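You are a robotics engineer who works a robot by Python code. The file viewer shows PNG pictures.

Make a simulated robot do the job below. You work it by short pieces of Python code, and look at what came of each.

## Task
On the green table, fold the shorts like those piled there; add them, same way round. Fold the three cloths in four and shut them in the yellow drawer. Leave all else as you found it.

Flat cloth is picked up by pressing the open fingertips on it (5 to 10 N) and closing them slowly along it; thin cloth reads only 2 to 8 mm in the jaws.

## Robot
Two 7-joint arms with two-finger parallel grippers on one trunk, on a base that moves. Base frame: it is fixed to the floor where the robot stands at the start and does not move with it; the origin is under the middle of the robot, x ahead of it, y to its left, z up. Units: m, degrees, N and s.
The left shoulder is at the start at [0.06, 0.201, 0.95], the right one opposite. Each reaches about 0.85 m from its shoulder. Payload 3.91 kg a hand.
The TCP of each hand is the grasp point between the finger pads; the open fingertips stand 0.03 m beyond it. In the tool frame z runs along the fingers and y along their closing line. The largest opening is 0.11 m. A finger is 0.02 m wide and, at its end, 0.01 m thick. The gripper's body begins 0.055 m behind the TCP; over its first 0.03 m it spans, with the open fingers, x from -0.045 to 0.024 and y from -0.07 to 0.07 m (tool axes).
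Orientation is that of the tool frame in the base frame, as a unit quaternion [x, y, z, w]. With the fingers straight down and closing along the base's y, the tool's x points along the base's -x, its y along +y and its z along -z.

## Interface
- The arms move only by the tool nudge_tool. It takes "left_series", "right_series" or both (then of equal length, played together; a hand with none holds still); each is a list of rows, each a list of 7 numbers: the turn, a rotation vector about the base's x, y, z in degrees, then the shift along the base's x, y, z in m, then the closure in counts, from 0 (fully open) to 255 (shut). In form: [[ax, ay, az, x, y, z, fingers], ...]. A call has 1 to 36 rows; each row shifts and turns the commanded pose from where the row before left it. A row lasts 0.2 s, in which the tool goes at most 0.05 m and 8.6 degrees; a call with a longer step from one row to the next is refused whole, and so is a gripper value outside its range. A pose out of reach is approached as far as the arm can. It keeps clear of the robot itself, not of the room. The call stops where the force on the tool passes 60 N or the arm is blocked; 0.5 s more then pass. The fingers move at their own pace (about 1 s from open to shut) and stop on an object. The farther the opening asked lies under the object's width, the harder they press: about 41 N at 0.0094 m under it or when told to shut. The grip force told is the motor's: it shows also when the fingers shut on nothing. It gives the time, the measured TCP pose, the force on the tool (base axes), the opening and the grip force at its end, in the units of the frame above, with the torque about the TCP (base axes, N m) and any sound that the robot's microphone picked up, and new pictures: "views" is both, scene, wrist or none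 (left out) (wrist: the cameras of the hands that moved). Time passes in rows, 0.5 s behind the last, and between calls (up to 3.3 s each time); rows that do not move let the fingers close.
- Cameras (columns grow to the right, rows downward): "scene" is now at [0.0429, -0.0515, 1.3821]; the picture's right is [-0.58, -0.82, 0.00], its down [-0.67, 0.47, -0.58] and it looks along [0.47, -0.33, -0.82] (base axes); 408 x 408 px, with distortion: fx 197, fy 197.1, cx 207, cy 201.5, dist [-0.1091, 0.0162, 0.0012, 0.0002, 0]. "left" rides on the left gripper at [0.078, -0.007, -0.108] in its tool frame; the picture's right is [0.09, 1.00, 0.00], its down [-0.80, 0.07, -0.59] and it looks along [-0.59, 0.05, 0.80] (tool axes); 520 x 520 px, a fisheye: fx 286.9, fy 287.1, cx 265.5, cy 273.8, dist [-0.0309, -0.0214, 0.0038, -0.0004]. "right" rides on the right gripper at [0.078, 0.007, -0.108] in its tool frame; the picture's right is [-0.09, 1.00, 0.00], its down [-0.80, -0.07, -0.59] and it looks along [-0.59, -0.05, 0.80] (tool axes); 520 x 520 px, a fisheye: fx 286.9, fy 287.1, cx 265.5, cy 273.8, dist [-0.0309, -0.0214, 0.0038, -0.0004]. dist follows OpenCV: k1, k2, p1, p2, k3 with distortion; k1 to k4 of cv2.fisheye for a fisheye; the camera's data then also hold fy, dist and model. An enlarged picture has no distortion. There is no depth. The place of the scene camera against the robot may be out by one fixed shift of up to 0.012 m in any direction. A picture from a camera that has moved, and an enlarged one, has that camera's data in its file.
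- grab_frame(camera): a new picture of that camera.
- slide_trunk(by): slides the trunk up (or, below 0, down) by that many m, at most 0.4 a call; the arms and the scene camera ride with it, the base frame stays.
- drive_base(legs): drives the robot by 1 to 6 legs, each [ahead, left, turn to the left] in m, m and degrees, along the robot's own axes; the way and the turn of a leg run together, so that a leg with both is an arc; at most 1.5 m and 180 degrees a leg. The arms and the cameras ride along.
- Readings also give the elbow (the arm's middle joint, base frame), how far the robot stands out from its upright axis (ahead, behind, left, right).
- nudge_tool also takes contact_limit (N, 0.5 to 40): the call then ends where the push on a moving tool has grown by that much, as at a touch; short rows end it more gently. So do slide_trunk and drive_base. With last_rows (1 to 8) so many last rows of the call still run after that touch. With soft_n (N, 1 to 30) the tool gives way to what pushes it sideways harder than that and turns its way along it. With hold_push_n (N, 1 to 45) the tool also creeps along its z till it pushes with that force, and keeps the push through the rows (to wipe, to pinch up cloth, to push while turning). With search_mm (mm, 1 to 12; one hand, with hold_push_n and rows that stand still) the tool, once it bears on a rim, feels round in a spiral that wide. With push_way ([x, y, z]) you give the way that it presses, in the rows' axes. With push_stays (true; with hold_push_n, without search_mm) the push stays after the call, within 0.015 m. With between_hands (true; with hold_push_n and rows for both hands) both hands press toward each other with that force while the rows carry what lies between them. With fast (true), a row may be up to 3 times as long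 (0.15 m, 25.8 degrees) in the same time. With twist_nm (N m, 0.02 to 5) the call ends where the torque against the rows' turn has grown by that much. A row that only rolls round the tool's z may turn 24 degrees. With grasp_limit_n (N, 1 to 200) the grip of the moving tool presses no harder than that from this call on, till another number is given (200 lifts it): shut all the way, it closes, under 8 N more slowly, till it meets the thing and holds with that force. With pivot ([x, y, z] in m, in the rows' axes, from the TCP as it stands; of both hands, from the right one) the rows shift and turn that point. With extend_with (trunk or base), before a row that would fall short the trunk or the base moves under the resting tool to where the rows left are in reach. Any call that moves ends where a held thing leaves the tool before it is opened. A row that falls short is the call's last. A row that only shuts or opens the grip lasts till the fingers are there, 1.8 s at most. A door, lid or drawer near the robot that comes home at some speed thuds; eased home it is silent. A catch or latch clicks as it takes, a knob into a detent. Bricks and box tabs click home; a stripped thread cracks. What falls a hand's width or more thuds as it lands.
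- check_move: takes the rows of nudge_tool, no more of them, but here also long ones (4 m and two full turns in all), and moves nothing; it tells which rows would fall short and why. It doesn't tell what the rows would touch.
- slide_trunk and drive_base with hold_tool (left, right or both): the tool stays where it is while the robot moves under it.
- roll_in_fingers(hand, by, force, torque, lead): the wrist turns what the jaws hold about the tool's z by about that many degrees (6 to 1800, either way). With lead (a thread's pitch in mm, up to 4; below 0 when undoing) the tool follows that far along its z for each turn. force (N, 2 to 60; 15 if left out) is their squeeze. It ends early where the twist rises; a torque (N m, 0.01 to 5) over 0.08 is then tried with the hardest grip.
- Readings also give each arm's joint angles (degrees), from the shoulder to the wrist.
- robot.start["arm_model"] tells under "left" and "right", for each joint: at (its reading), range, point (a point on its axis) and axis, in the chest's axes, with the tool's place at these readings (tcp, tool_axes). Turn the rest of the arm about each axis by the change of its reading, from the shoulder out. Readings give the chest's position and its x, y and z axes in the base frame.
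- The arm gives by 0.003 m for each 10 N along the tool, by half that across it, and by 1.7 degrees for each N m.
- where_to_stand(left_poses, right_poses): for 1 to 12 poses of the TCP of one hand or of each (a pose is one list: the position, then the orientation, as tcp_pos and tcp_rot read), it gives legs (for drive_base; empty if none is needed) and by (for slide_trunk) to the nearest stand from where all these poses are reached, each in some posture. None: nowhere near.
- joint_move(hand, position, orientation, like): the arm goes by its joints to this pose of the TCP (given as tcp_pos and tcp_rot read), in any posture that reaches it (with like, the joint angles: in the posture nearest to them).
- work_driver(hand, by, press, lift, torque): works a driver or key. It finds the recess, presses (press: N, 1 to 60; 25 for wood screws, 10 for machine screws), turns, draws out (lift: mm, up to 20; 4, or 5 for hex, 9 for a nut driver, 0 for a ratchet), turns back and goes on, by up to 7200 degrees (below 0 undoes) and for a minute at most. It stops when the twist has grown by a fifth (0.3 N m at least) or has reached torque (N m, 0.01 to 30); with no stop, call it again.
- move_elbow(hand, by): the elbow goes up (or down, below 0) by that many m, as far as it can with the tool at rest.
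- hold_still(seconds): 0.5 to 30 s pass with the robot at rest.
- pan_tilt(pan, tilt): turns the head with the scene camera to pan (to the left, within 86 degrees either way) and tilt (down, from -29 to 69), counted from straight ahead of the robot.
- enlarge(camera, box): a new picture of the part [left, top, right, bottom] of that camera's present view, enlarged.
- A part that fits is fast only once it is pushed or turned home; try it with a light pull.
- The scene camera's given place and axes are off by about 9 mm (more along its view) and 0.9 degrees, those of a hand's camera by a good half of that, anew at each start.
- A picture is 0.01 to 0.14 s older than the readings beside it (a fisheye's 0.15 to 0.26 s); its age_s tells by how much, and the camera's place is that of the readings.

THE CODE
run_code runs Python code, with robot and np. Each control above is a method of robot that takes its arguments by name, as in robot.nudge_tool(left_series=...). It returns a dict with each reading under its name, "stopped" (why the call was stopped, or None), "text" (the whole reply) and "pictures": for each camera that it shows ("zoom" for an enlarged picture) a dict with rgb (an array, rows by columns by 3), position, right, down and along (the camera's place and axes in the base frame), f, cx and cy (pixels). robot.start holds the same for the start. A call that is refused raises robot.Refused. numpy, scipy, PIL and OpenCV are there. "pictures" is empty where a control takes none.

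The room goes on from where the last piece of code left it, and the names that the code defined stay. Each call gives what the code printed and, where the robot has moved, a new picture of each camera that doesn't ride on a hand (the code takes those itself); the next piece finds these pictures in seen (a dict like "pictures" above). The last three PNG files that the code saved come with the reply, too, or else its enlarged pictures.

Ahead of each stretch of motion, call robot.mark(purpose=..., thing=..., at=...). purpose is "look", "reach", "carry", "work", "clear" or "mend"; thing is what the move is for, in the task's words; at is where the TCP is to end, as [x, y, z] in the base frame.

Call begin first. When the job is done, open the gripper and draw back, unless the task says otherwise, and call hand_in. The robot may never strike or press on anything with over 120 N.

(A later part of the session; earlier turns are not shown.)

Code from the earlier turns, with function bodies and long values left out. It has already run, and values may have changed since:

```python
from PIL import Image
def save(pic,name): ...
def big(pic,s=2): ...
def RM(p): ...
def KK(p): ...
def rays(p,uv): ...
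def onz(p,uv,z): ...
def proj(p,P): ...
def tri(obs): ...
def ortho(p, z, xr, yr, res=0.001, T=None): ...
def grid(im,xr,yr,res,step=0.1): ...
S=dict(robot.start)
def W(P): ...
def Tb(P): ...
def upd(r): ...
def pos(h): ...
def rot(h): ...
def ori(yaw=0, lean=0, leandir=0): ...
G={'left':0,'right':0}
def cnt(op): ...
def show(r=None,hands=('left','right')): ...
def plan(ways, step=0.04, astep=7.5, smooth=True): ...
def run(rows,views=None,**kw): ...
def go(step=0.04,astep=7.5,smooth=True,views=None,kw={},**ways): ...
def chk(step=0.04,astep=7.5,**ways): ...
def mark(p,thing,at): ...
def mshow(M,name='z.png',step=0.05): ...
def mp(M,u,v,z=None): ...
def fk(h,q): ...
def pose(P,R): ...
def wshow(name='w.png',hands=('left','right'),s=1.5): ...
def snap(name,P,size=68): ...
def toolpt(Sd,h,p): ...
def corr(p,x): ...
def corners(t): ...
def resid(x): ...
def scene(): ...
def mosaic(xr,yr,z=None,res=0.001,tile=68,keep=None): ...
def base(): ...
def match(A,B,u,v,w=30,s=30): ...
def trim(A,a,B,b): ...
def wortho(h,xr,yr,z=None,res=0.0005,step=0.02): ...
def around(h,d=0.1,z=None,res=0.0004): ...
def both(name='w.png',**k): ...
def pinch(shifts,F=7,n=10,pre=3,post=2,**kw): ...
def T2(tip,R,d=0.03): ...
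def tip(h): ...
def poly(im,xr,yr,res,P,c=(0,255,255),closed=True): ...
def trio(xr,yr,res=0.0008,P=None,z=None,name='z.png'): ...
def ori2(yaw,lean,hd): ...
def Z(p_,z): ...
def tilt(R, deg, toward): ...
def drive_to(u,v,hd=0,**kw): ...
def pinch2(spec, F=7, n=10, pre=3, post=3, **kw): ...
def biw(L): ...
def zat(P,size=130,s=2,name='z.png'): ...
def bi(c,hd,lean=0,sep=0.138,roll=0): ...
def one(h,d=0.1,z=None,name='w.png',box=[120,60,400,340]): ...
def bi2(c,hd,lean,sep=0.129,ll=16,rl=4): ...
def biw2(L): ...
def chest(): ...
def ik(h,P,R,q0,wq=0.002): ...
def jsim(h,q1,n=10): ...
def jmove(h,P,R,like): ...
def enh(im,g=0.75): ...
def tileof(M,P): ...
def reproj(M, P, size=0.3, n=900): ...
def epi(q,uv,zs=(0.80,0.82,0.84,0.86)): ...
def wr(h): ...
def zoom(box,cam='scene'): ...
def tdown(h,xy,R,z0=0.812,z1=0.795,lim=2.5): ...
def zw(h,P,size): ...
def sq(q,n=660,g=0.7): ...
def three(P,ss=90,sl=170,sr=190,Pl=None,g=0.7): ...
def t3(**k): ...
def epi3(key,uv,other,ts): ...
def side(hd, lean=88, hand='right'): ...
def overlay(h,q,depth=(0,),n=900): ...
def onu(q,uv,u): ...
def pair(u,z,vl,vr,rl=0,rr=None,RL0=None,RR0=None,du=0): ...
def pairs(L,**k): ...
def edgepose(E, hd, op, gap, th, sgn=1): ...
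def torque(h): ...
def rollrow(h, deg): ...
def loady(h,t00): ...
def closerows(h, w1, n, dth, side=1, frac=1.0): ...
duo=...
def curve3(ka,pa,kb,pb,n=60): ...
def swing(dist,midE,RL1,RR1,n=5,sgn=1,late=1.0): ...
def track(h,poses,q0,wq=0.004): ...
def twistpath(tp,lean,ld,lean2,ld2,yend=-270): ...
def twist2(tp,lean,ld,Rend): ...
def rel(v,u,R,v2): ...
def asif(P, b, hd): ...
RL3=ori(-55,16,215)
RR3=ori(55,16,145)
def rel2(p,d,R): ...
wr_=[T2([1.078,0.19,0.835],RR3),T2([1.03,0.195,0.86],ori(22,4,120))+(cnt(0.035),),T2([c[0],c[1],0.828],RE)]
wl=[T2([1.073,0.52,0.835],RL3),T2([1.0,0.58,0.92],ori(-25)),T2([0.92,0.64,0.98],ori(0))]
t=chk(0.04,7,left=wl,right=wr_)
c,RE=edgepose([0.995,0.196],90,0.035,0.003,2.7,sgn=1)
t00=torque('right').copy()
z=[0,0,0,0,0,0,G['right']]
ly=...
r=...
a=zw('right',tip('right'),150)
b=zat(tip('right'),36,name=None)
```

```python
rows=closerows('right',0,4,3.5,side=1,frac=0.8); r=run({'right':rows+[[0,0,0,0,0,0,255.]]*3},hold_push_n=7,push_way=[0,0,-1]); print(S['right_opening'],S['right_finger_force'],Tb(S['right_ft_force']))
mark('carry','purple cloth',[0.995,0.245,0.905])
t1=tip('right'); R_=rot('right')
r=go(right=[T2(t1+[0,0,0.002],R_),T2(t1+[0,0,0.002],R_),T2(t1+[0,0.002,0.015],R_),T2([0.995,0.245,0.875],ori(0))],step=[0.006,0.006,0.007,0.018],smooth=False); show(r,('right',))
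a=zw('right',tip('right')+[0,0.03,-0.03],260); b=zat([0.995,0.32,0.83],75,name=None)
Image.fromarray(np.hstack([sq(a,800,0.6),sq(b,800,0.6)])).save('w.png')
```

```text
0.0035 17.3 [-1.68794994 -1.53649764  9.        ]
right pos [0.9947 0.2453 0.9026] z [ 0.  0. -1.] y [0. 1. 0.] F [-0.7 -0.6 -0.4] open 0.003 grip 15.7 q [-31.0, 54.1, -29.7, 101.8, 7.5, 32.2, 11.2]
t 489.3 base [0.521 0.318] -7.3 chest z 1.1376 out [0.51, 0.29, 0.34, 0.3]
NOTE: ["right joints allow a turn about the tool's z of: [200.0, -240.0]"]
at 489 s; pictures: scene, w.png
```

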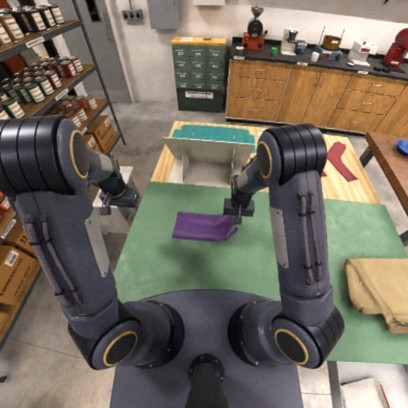

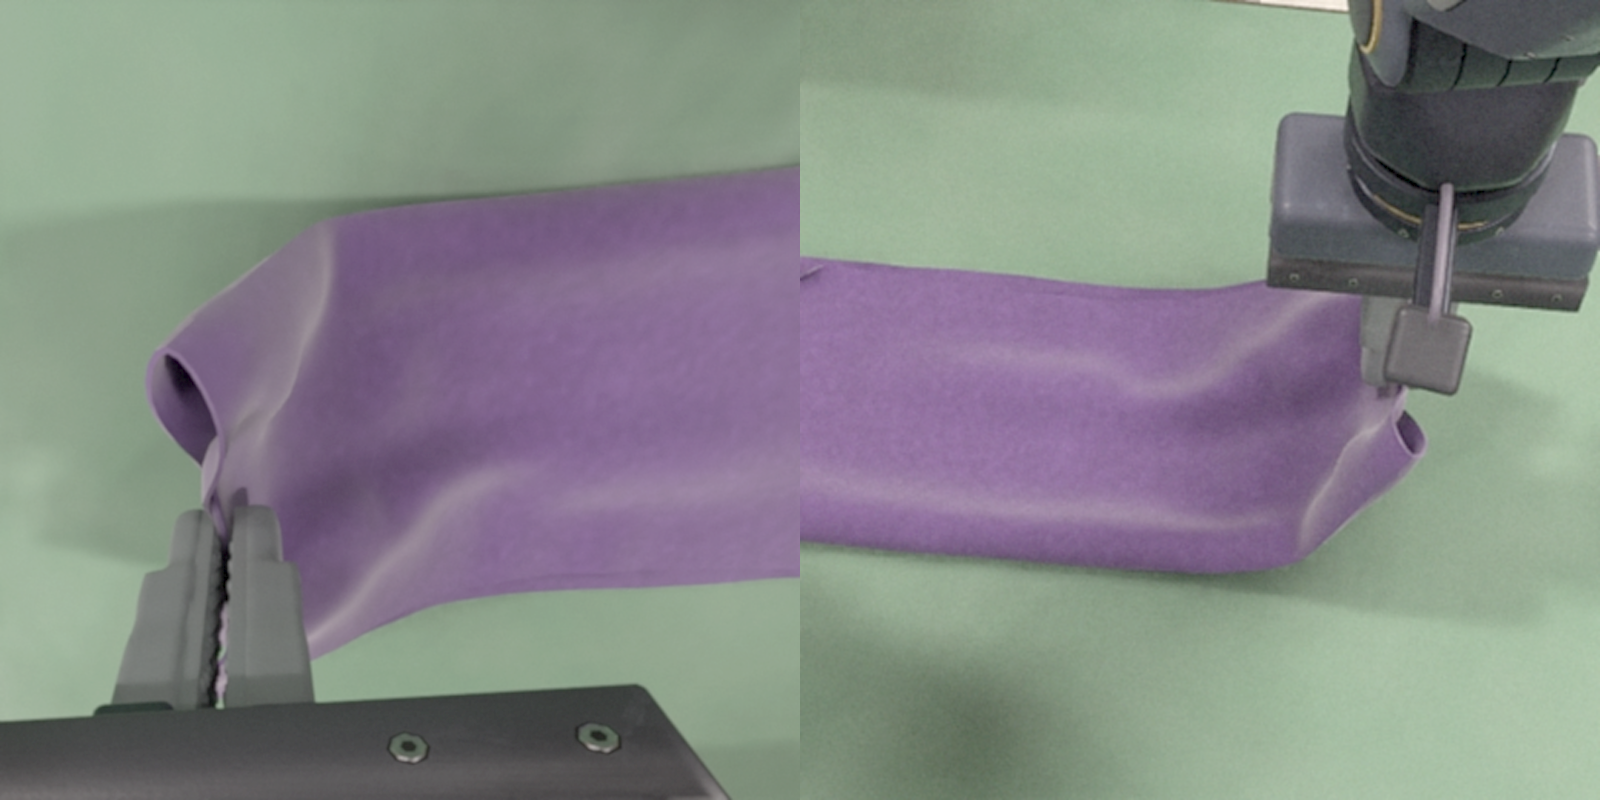

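```python
carry=[T2([0.992,0.305,0.98],ori(0)),T2([0.97,0.33,1.09],ori(4)),T2([0.91,0.27,1.115],ori(10)),T2([0.848,0.19,1.115],ori(17))]
t=chk(0.03,7,right=carry); print(t)
if t.startswith('every'):
    mark('carry','purple cloth',[0.378,-0.19,1.145])
    r=go(right=carry,step=0.027); show(r,('right',))
    a=zat(tip('right')-[0,0,0.14],110,name=None)
    if S['right_opening']>0.002 and not r['stopped']:
        r=drive_to(0.068,-0.025,0); show(r)
    V=three([0.38,-0.2,0.90],ss=140,sl=200,sr=300,g=0.7)
```

```text
every row is in reach
right pos [0.8481 0.1897 1.1447] z [ 0.01  0.   -1.  ] y [-0.29  0.96  0.  ] F [-0.4 -0.4  0. ] open 0.003 grip 14.7 q [-62.8, 0.2, -39.2, 119.0, -19.4, 69.8, 20.7]
t 493.0 base [0.521 0.318] -7.3 chest z 1.138 out [0.48, 0.29, 0.34, 0.39]
NOTE: ["right joints allow a turn about the tool's z of: [150.0, -190.0]"]
left pos [0.498  0.2444 1.0096] z [ 0.  0. -1.] y [0.12 0.99 0.  ] F [0.2 0.1 0. ] open 0.0138 grip 0.1 q [-32.8, 34.7, -53.2, 107.5, 10.9, 45.0, -27.1]
right pos [ 0.3719 -0.1927  1.1445] z [ 0.  0. -1.] y [-0.17  0.98  0.  ] F [-0.6 -0.1 -0.4] open 0.003 grip 15.5 q [-62.7, 0.5, -39.2, 118.9, -19.2, 69.9, 20.5]
t 496.6 base [ 0.065 -0.027] -14.6 chest z 1.1379 out [0.49, 0.29, 0.34, 0.39]
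at 497 s; pictures: scene, z.png
```

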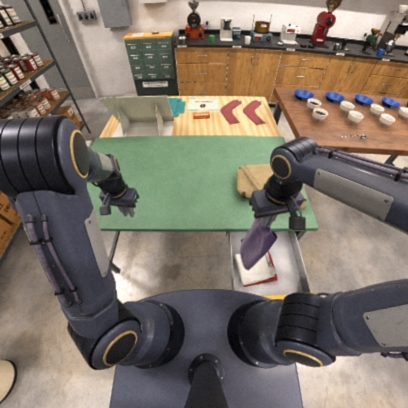

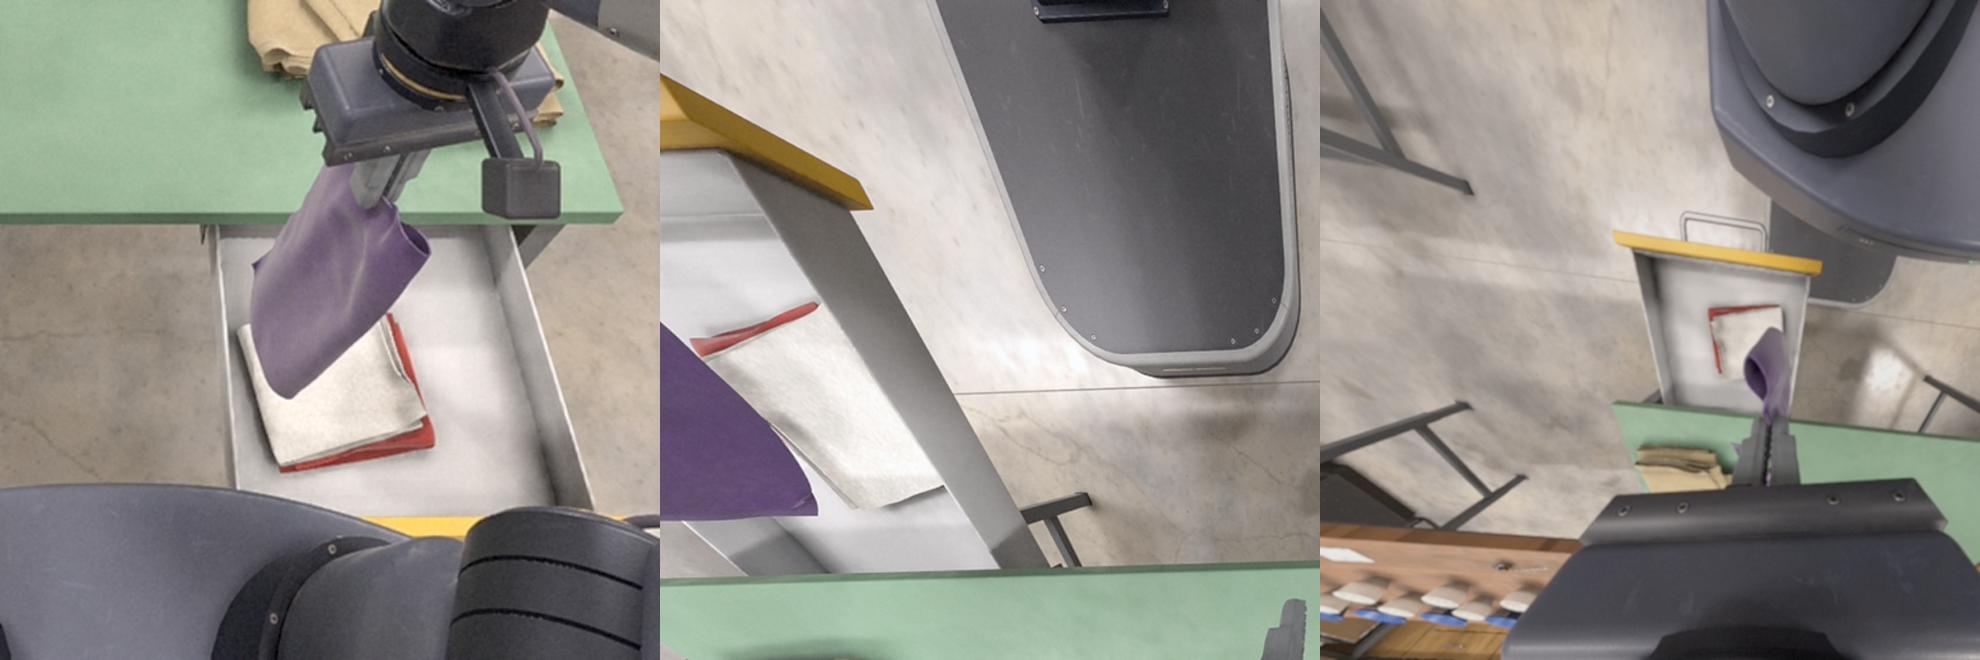

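```python
t3(s=(254,263),l=(817,515)); t3(s=(288,398),r=(1772,328))
duo('right',(0.26,0.52),(-0.44,-0.10),0.705,res=0.0004,g=1.2)
```

```text
[ 0.4585 -0.1693  0.8371] [0.0047 0.0047]
[ 0.343  -0.196   0.7821] [0.0035 0.0035]
at 500 s; pictures: z.png
```

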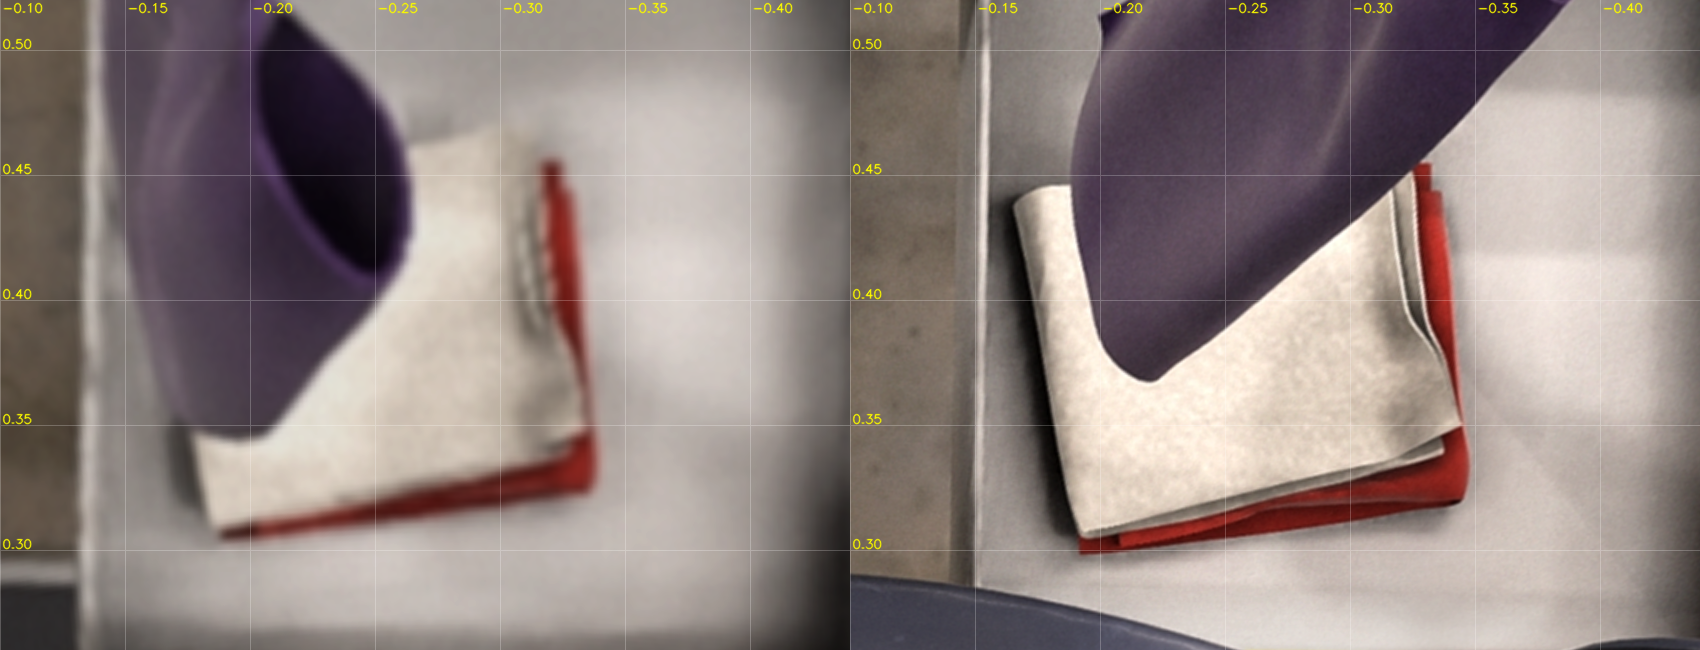

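```python
R10=ori(10)
ways=[T2(p,R10) for p in [(0.368,-0.203,1.002),(0.372,-0.23,0.974),(0.383,-0.288,0.93),(0.394,-0.347,0.883),(0.403,-0.392,0.843)]]
t=chk(0.02,5,right=ways); print(t)
if t.startswith('every'):
    mark('carry','purple cloth',list(ways[-1][0]))
    r=go(right=ways,step=[0.033,0.016,0.018,0.018,0.018]); show(r,('right',))
    duo('right',(0.26,0.52),(-0.44,-0.10),0.712,res=0.0004,g=0.7)
```

```text
every row is in reach
right pos [ 0.4017 -0.3926  0.8726] z [ 0.   -0.01 -1.  ] y [-0.17  0.98 -0.01] F [-0.5 -0.   0.2] open 0.003 grip 15.0 q [9.6, 37.6, -25.6, 118.8, -8.5, 16.2, -32.0]
t 503.7 base [ 0.065 -0.027] -14.6 chest z 1.138 out [0.48, 0.29, 0.34, 0.42]
NOTE: ["right joints allow a turn about the tool's z of: [270.0, -190.0]"]
at 504 s; pictures: scene, z.png
```

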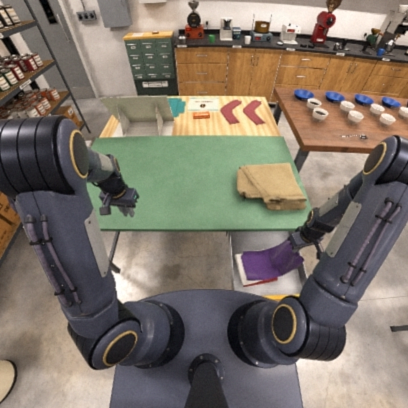

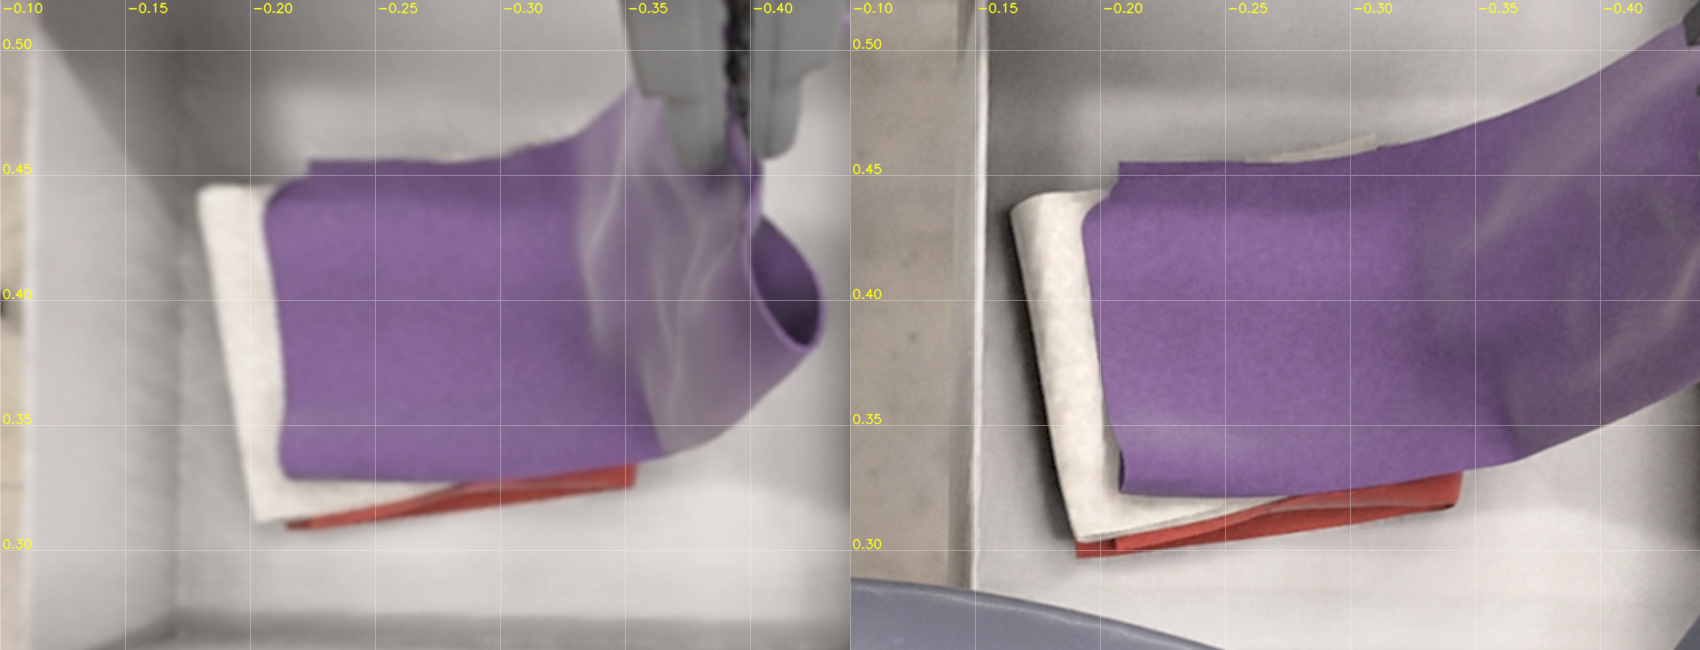

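```python
R4=ori(4)
ways=[T2([0.401,-0.372,0.829],ori(8)),T2([0.397,-0.305,0.805],ori(5)),T2([0.393,-0.258,0.757],R4),T2([0.391,-0.239,0.727],R4)]
t=chk(0.02,5,right=ways); print(t)
if t.startswith('every'):
    mark('work','purple cloth',list(ways[-1][0]))
    r=go(right=ways,step=0.016); show(r,('right',))
    duo('right',(0.26,0.52),(-0.44,-0.10),0.708,res=0.0004,g=0.7)
```

```text
every row is in reach
right pos [ 0.3908 -0.2382  0.7579] z [-0.  0. -1.] y [-0.08  1.    0.  ] F [-0.6 -0.5 -0.1] open 0.003 grip 15.3 q [-6.7, 67.3, -20.9, 120.4, 5.7, -6.9, -12.6]
t 507.1 base [ 0.065 -0.027] -14.6 chest z 1.138 out [0.48, 0.29, 0.34, 0.29]
NOTE: ["right joints allow a turn about the tool's z of: [310.0, -270.0]"]
at 507 s; pictures: scene, z.png
```

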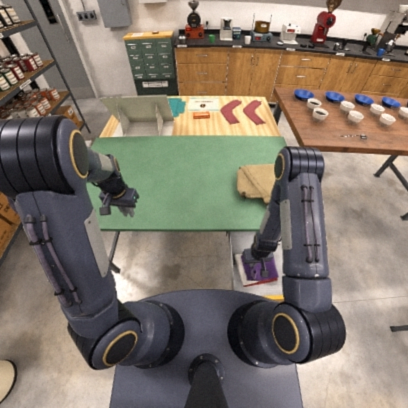

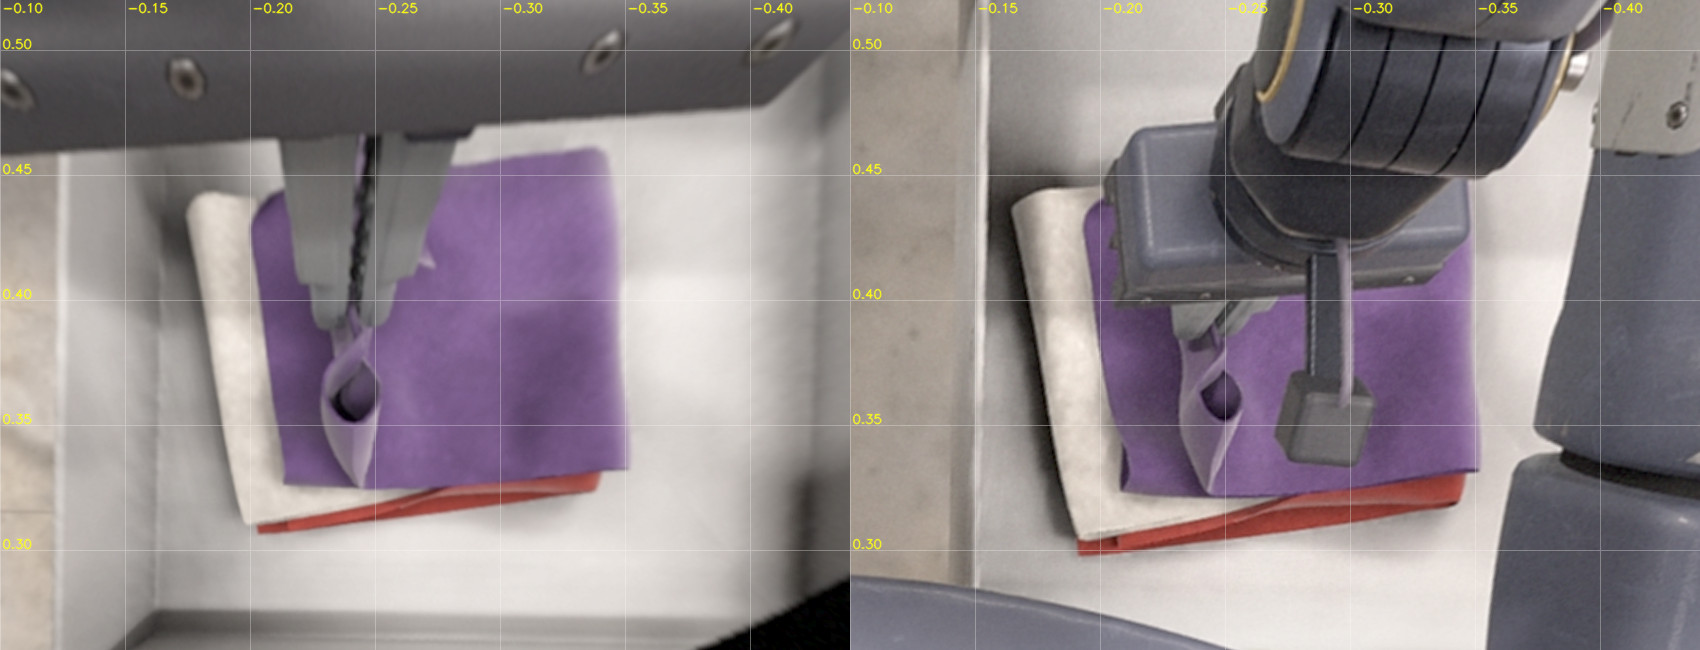

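```python
mark('clear','purple cloth',list(T2([0.389,-0.203,0.707],R4)[0]))
r=go(right=[T2([0.391,-0.236,0.706],R4)],step=0.005,smooth=False,kw=dict(contact_limit=2.5)); t1=tip('right'); print(t1,r['stopped'])
z=t1[2]+(0.003 if r['stopped'] else 0)
r=go(right=[T2([t1[0],t1[1],z],R4)+(cnt(0.018),),T2([t1[0],t1[1],z],R4),T2([t1[0],t1[1]+0.001,z],R4),T2([0.389,-0.205,z],R4)],step=0.008,smooth=False); show(r,('right',))
duo('right',(0.26,0.52),(-0.44,-0.10),0.708,res=0.0004,g=0.7)
```

```text
[ 0.3899583  -0.23645462  0.7059006 ] None
right pos [ 0.389  -0.2045  0.7361] z [-0.01  0.   -1.  ] y [-0.07  1.    0.  ] F [-0.2 -0.7  0.1] open 0.0181 grip 0.0 q [-10.9, 73.3, -19.3, 118.0, 9.5, -8.6, -9.5]
t 510.5 base [ 0.065 -0.027] -14.6 chest z 1.138 out [0.48, 0.29, 0.34, 0.29]
NOTE: ["right joints allow a turn about the tool's z of: [300.0, -280.0]"]
at 510 s; pictures: scene, z.png
```

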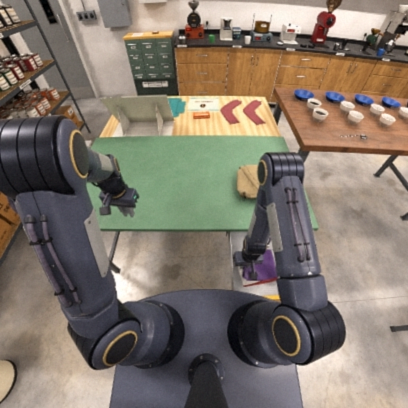

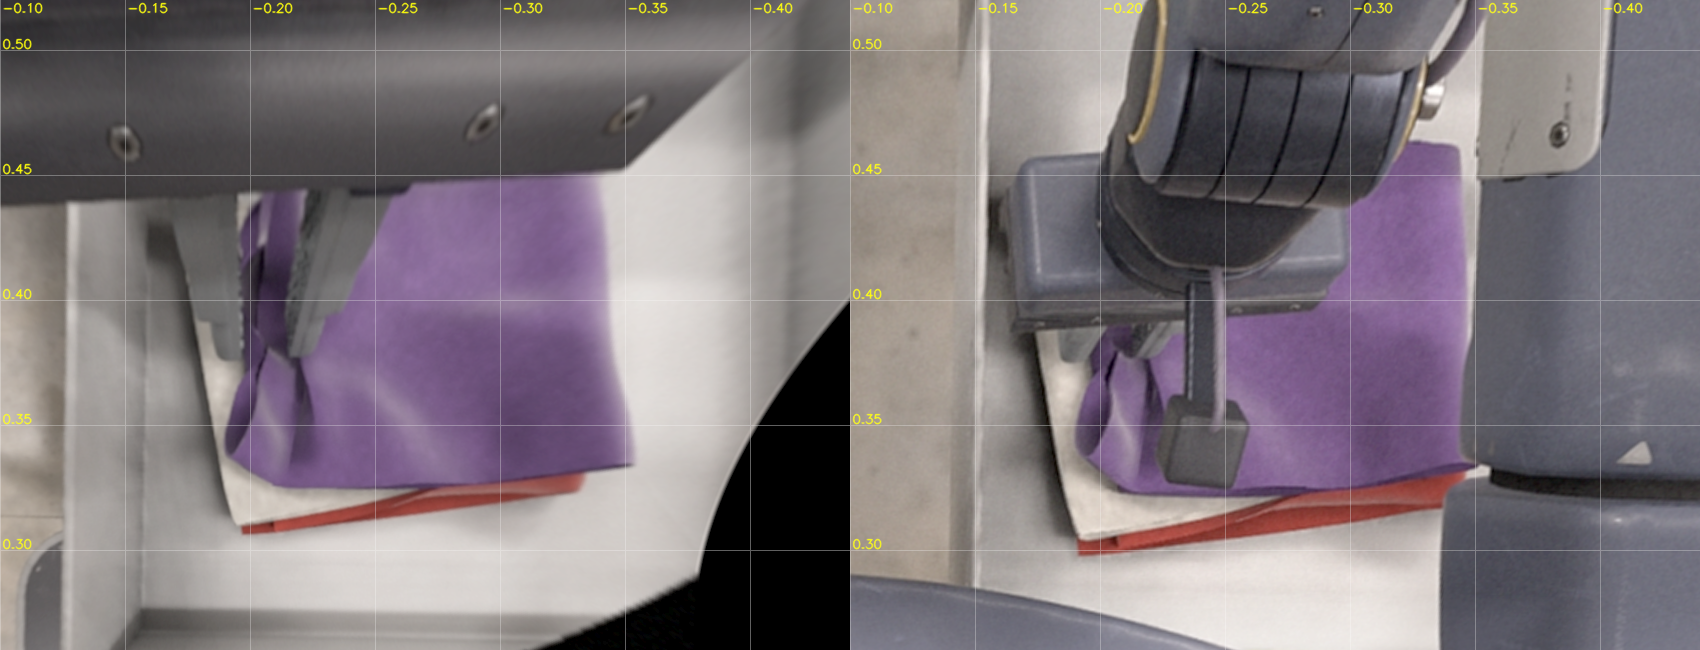

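```python
mark('clear','purple cloth',[0.36,-0.24,0.86])
r=go(right=[T2([0.384,-0.183,0.706],R4),T2([0.383,-0.183,0.745],R4),T2([0.37,-0.215,0.83],ori(8))],step=[0.008,0.02,0.04]); show(r,('right',))
V=three([0.39,-0.27,0.71],ss=60,sl=70,sr=230,g=0.6)
```

```text
right pos [ 0.3702 -0.2156  0.8608] z [ 0.01  0.   -1.  ] y [-0.14  0.99  0.  ] F [-0.7 -0.1  0.2] open 0.0181 grip 0.1 q [-22.5, 49.4, -27.0, 132.9, 7.2, 1.9, -12.5]
t 512.5 base [ 0.065 -0.027] -14.6 chest z 1.1379 out [0.48, 0.29, 0.34, 0.29]
NOTE: ["right joints allow a turn about the tool's z of: [250.0, -250.0]"]
at 512 s; pictures: scene, z.png
```

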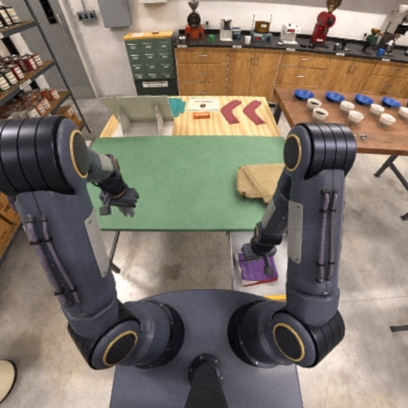

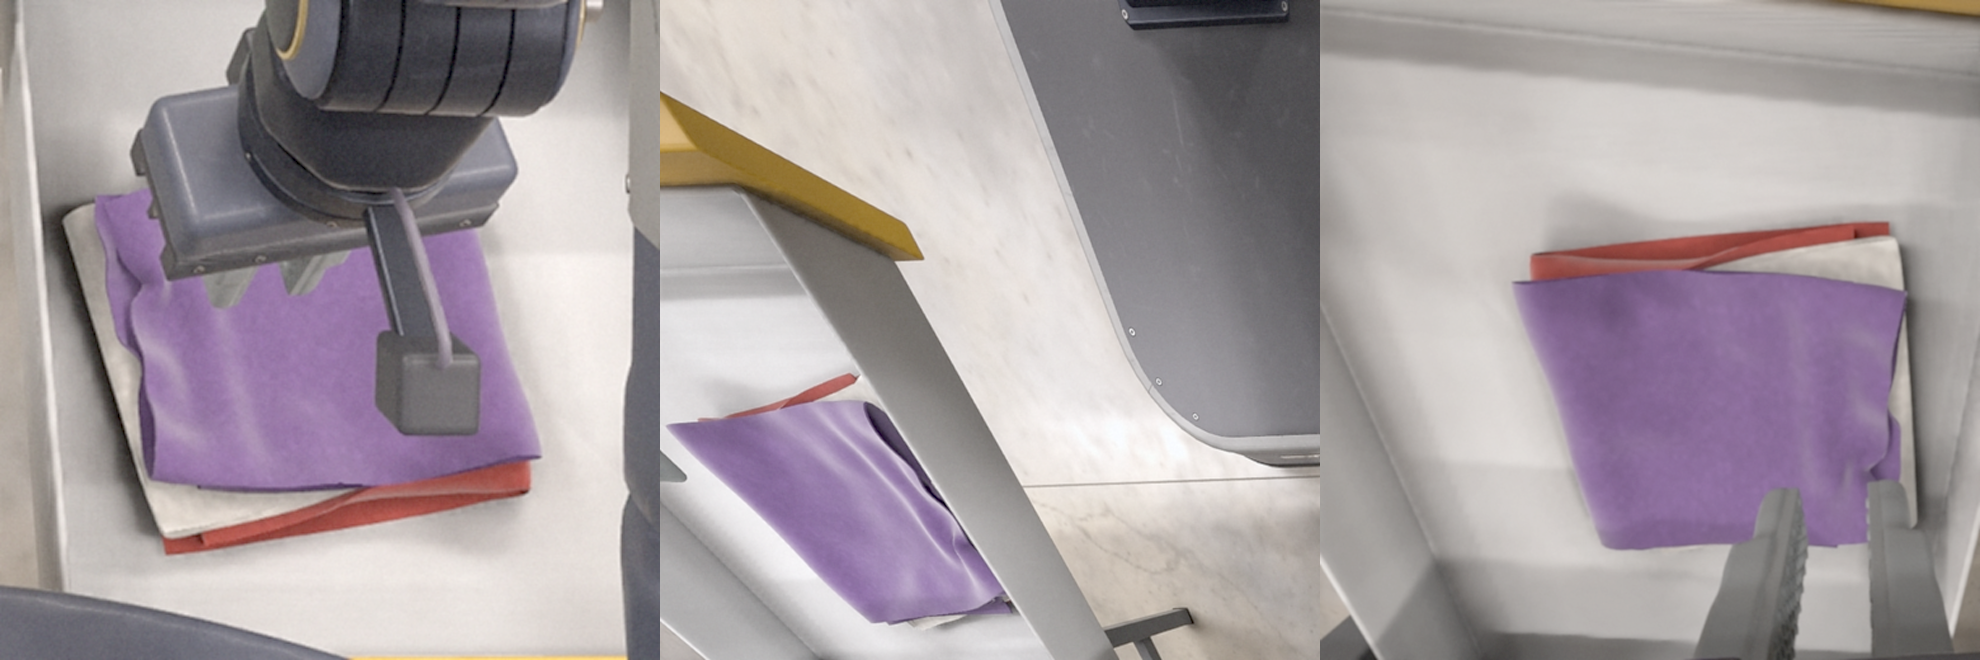

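```python
V=three([0.39,-0.21,0.712],ss=30,sl=40,sr=130,g=0.55)
duo('right',(0.26,0.52),(-0.44,-0.10),0.712,res=0.0004,g=0.65,name='w.png')
```

```text
at 512 s; pictures: z.png, w.png
```

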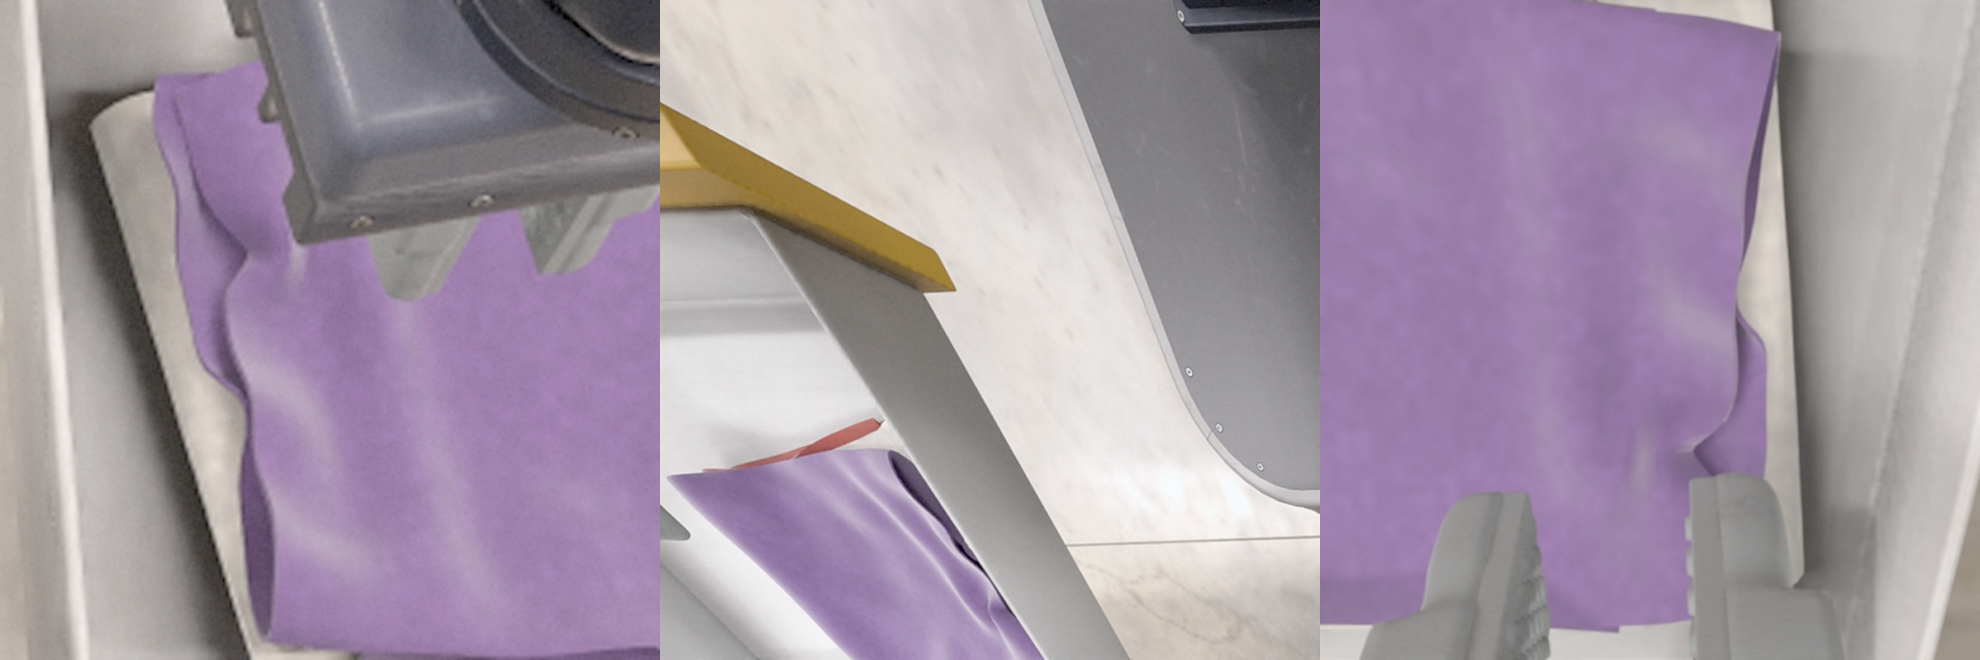

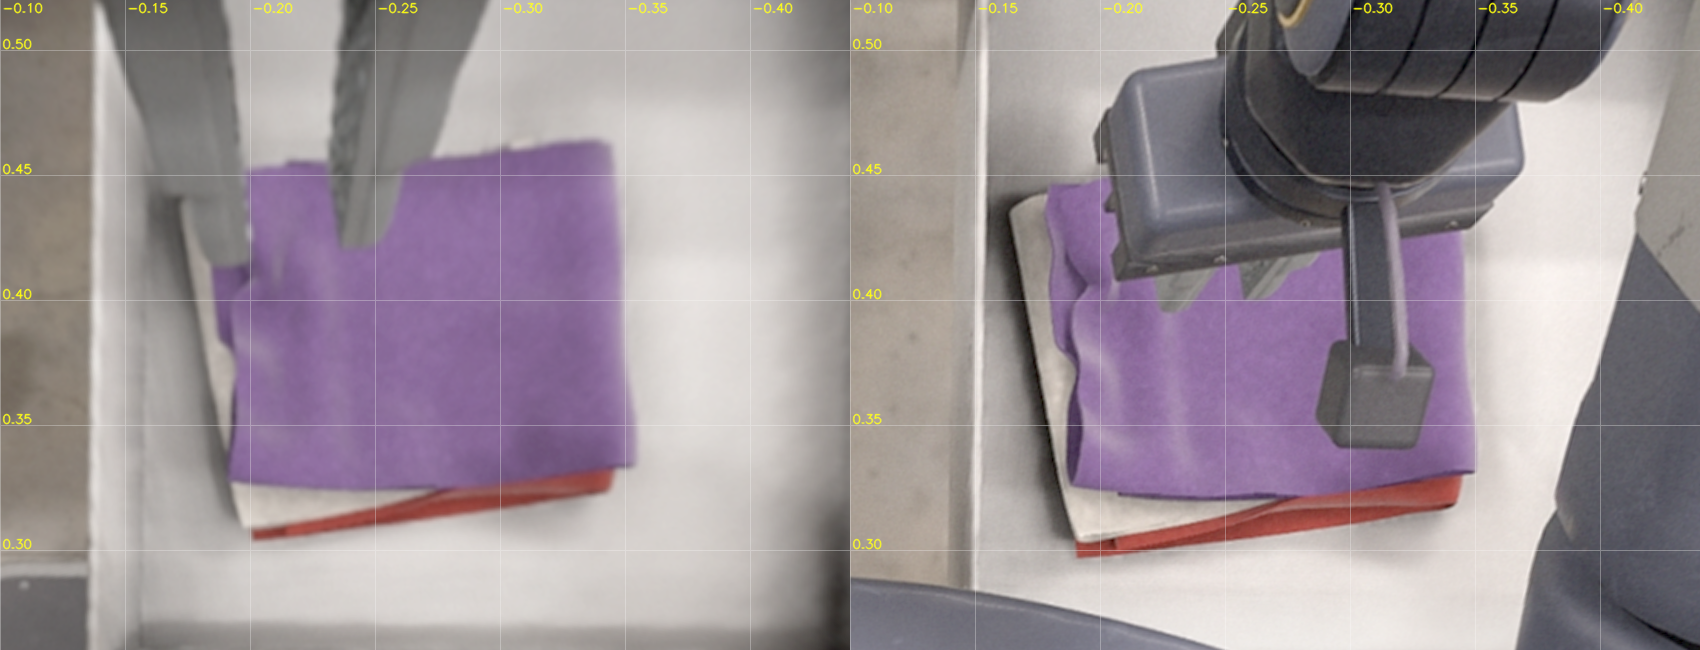

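```python
im=wortho('right',(0.14,0.32),(-0.50,-0.11),0.775,0.0004,0.05)
Image.fromarray(im).save('z.png')
b0,a0=base()
def pushpath(off):
    o=np.array([off[0],off[1],0])
    return [T2(np.array([0.215,-0.27,0.83])+o,ori(0,25,0))+(255,),T2(np.array([0.212,-0.30,0.752])+o,ori(0,30,0)),T2(np.array([0.40,-0.304,0.748])+o,ori(0,55,0)),T2(np.array([0.545,-0.307,0.745])+o,ori(0,65,0))]
for b in ((0.065,-0.027),(0.0,0.0),(0.0,0.08),(0.03,0.12),(0.0,0.14)):
    print(b,chk(0.04,8,right=pushpath(b0-np.array(b)))[:330])
```

```text
(0.065, -0.027) right hand would fall short: row 1, 2, 3, 4, 5, 6, 7 (row 1: the arm would meet the robot's body; short by 0.015 m and 2.0 degrees; another posture of the arm reaches the last pose; with extend_with the robot looks for a place from which the rows are in reach)
(0.0, 0.0) right hand would fall short: row 1, 2, 3, 4, 5, 6 (row 1: the arm would meet the robot's body; short by 0.014 m and 3.0 degrees; another posture of the arm reaches the last pose; with extend_with the robot looks for a place from which the rows are in reach)
(0.0, 0.08) right hand would fall short: row 1, 2, 3, 4, 5, 6, 7 (row 1: the arm would meet the robot's body; short by 0.005 m and 1.0 degrees; another posture of the arm reaches the last pose; with extend_with the robot looks for a place from which the rows are in reach)
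(0.03, 0.12) right hand would fall short: row 2, 3, 4, 5, 6, 7, 8, 9 (row 2: the arm would meet the robot's body; short by 0.038 m and 4.0 degrees; another posture of the arm reaches the last pose; with extend_with the robot looks for a place from which the rows are in reach)
(0.0, 0.14) right hand would fall short: row 2, 3, 4, 5, 6, 7, 8, 9 (row 2: the arm would meet the robot's body; short by 0.03 m and 3.0 degrees; another posture of the arm reaches the last pose; with extend_with the robot looks for a place from which the rows are in reach)
at 512 s; pictures: scene, z.png
```

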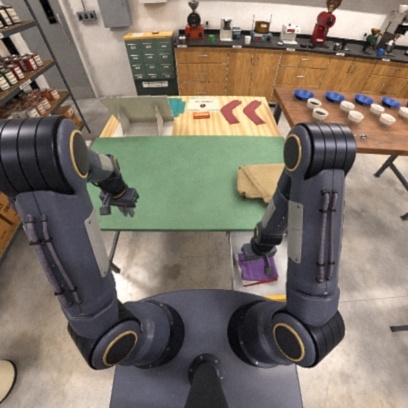

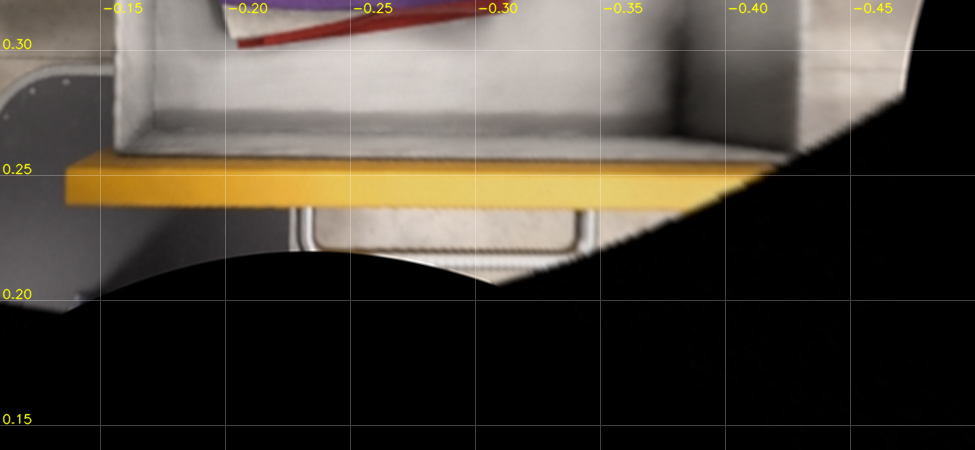

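```python
def pushpath(off,yaw=80,l0=10):
    o=np.array([off[0],off[1],0])
    return [T2(np.array([0.30,-0.27,0.835])+o*0.7,ori(yaw*0.6,0,0))+(255,),T2(np.array([0.215,-0.30,0.815])+o,ori(yaw,l0,0)),T2(np.array([0.215,-0.302,0.752])+o,ori(yaw,l0,0)),T2(np.array([0.40,-0.304,0.748])+o,ori(yaw,50,0)),T2(np.array([0.545,-0.307,0.745])+o,ori(yaw,65,0))]
for b in ((0.065,-0.027),(0.0,0.0),(0.0,0.06),(0.03,0.10),(0.0,0.12)):
  for l0 in (0,20):
    print(b,l0,chk(0.04,8,right=pushpath(b0-np.array(b),90,l0))[:170])
```

```text
(0.065, -0.027) 0 right hand would fall short: row 6, 7, 8, 9, 10, 11, 12 (row 6: the arm would meet the robot's body; short by 0.006 m and 3.0 degrees; another posture of the arm reaches 
(0.065, -0.027) 20 right hand would fall short: row 6, 7, 8, 9, 10, 11, 12 (row 6: the arm would meet the robot's body; short by 0.005 m and 2.0 degrees; another posture of the arm reaches 
(0.0, 0.0) 0 every row is in reach
(0.0, 0.0) 20 every row is in reach
(0.0, 0.06) 0 every row is in reach
(0.0, 0.06) 20 every row is in reach
(0.03, 0.1) 0 every row is in reach
(0.03, 0.1) 20 every row is in reach
(0.0, 0.12) 0 every row is in reach
(0.0, 0.12) 20 every row is in reach
at 512 s; pictures: scene
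```

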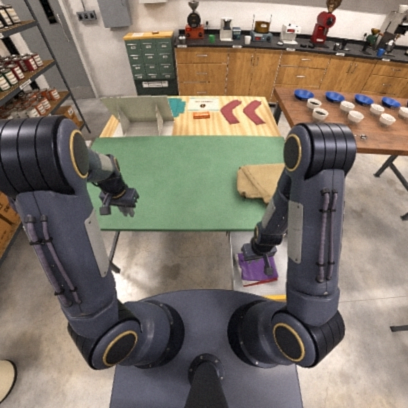

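```python
mark('reach','yellow drawer',list(T2([0.218,-0.302,0.754],ori(90,20,0))[0]))
r=drive_to(0.005,0.05,-1.1); show(r,('right',))
ways=[T2([0.26,-0.22,0.835],ori(50))+(255,),T2([0.215,-0.295,0.812],ori(89,20,0)),T2([0.216,-0.302,0.754],ori(89,22,0))]
t=chk(0.035,7.5,right=ways); print(t)
if t.startswith('every') and not r['stopped']:
    r=go(right=ways,step=[0.035,0.03,0.02]); show(r,('right',)); print(tip('right'))
    a=wr('right'); b=zat([0.25,-0.30,0.75],100,name=None)
    Image.fromarray(np.hstack([sq(a,800,0.8),sq(b,800,0.8)])).save('z.png')
```

```text
right pos [ 0.311  -0.1374  0.8601] z [ 0.01  0.   -1.  ] y [-0.14  0.99  0.  ] F [-0.8 -0.3  0.5] open 0.0181 grip 0.0 q [-22.6, 49.7, -26.9, 132.9, 7.3, 1.8, -12.4]
t 514.0 base [0.003 0.05 ] -14.7 chest z 1.138 out [0.48, 0.29, 0.34, 0.29]
every row is in reach
right pos [ 0.2047 -0.3027  0.781 ] z [ 0.37  0.   -0.93] y [-0.93  0.02 -0.37] F [-1.4 -1.   0.7] open 0.0 grip 29.5 q [24.1, 72.0, -46.4, 137.7, -42.1, -67.1, -91.3]
t 517.4 base [0.003 0.05 ] -14.7 chest z 1.138 out [0.48, 0.29, 0.34, 0.45]
NOTE: ["right joints allow a turn about the tool's z of: [360.0, -120.0]"]
[ 0.21585121 -0.30255814  0.75314415]
at 517 s; pictures: scene, z.png
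```

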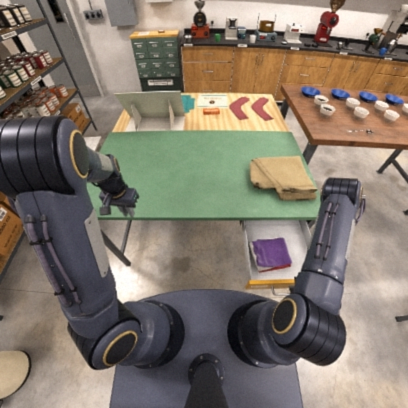

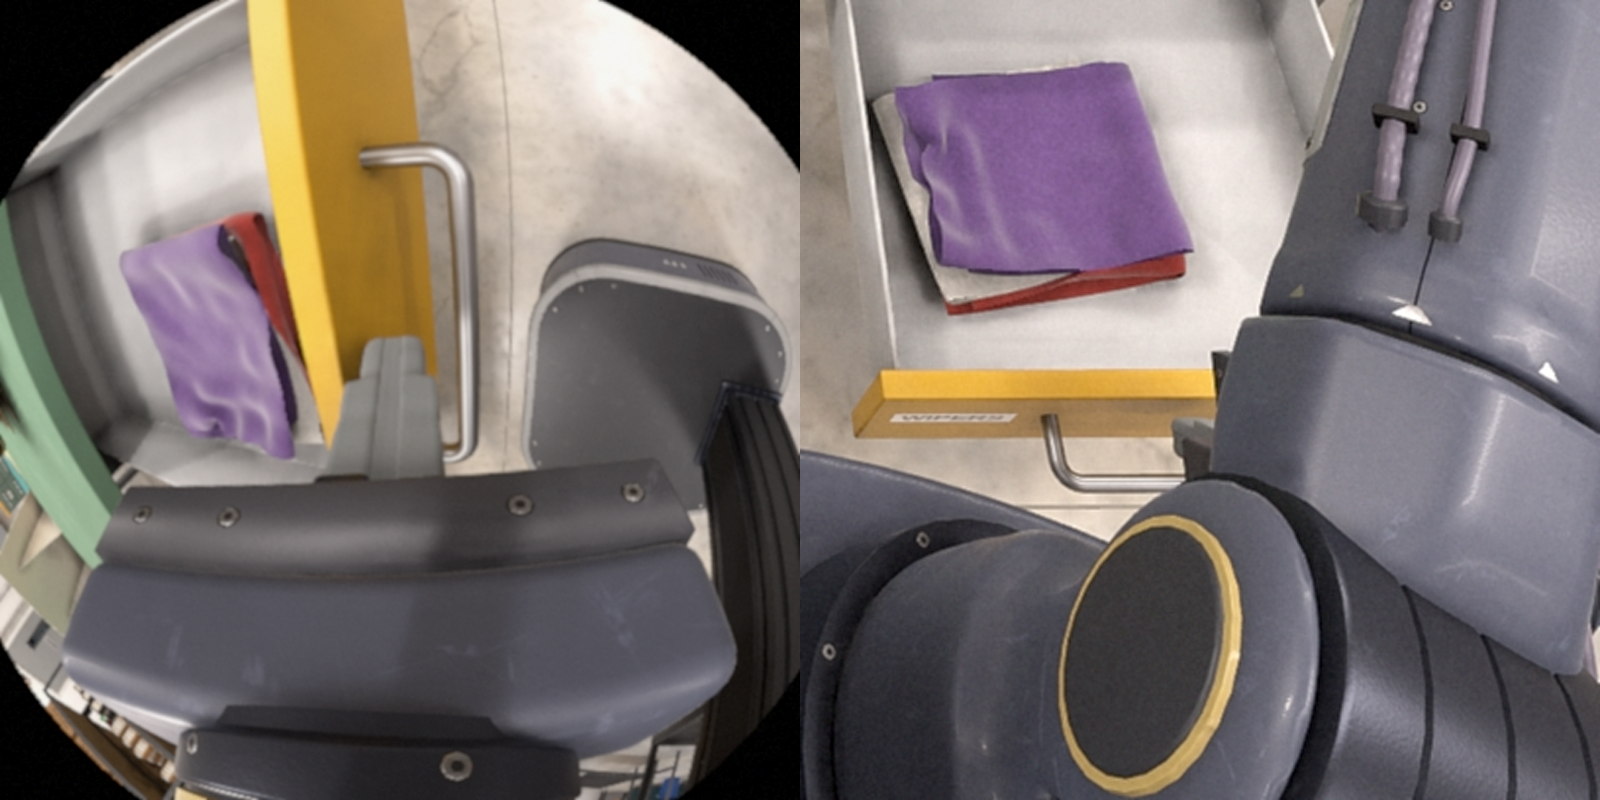

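```python
mark('work','yellow drawer',list(T2([0.54,-0.308,0.744],ori(89,70,0))[0]))
ways=[T2([0.235,-0.3025,0.752],ori(89,26,0)),T2([0.38,-0.305,0.747],ori(89,56,0)),T2([0.495,-0.307,0.744],ori(89,70,0))]
t=chk(0.014,4,right=ways+[T2([0.55,-0.308,0.744],ori(89,70,0))]); print(t)
if t.startswith('every'):
    r=go(right=ways,step=[0.007,0.015,0.015],astep=4); show(r,('right',)); print(tip('right'))
    a=wr('right'); b=zat([0.5,-0.30,0.75],100,name=None)
    Image.fromarray(np.hstack([sq(a,800,0.8),sq(b,800,0.8)])).save('z.png')
```

```text
every row is in reach
right pos [ 0.4617 -0.307   0.7574] z [ 0.94 -0.01 -0.33] y [-0.33  0.02 -0.94] F [-14.5  -2.2  12.2] open 0.0 grip 29.2 q [27.6, 82.7, -23.5, 102.5, -29.1, -86.4, -91.3]
t 521.5 base [0.003 0.05 ] -14.7 chest z 1.1381 out [0.5, 0.29, 0.34, 0.45]
NOTE: ["right joints allow a turn about the tool's z of: [360.0, -130.0]"]
[ 0.49004664 -0.3072876   0.74751346]
at 522 s; pictures: scene, z.png
```

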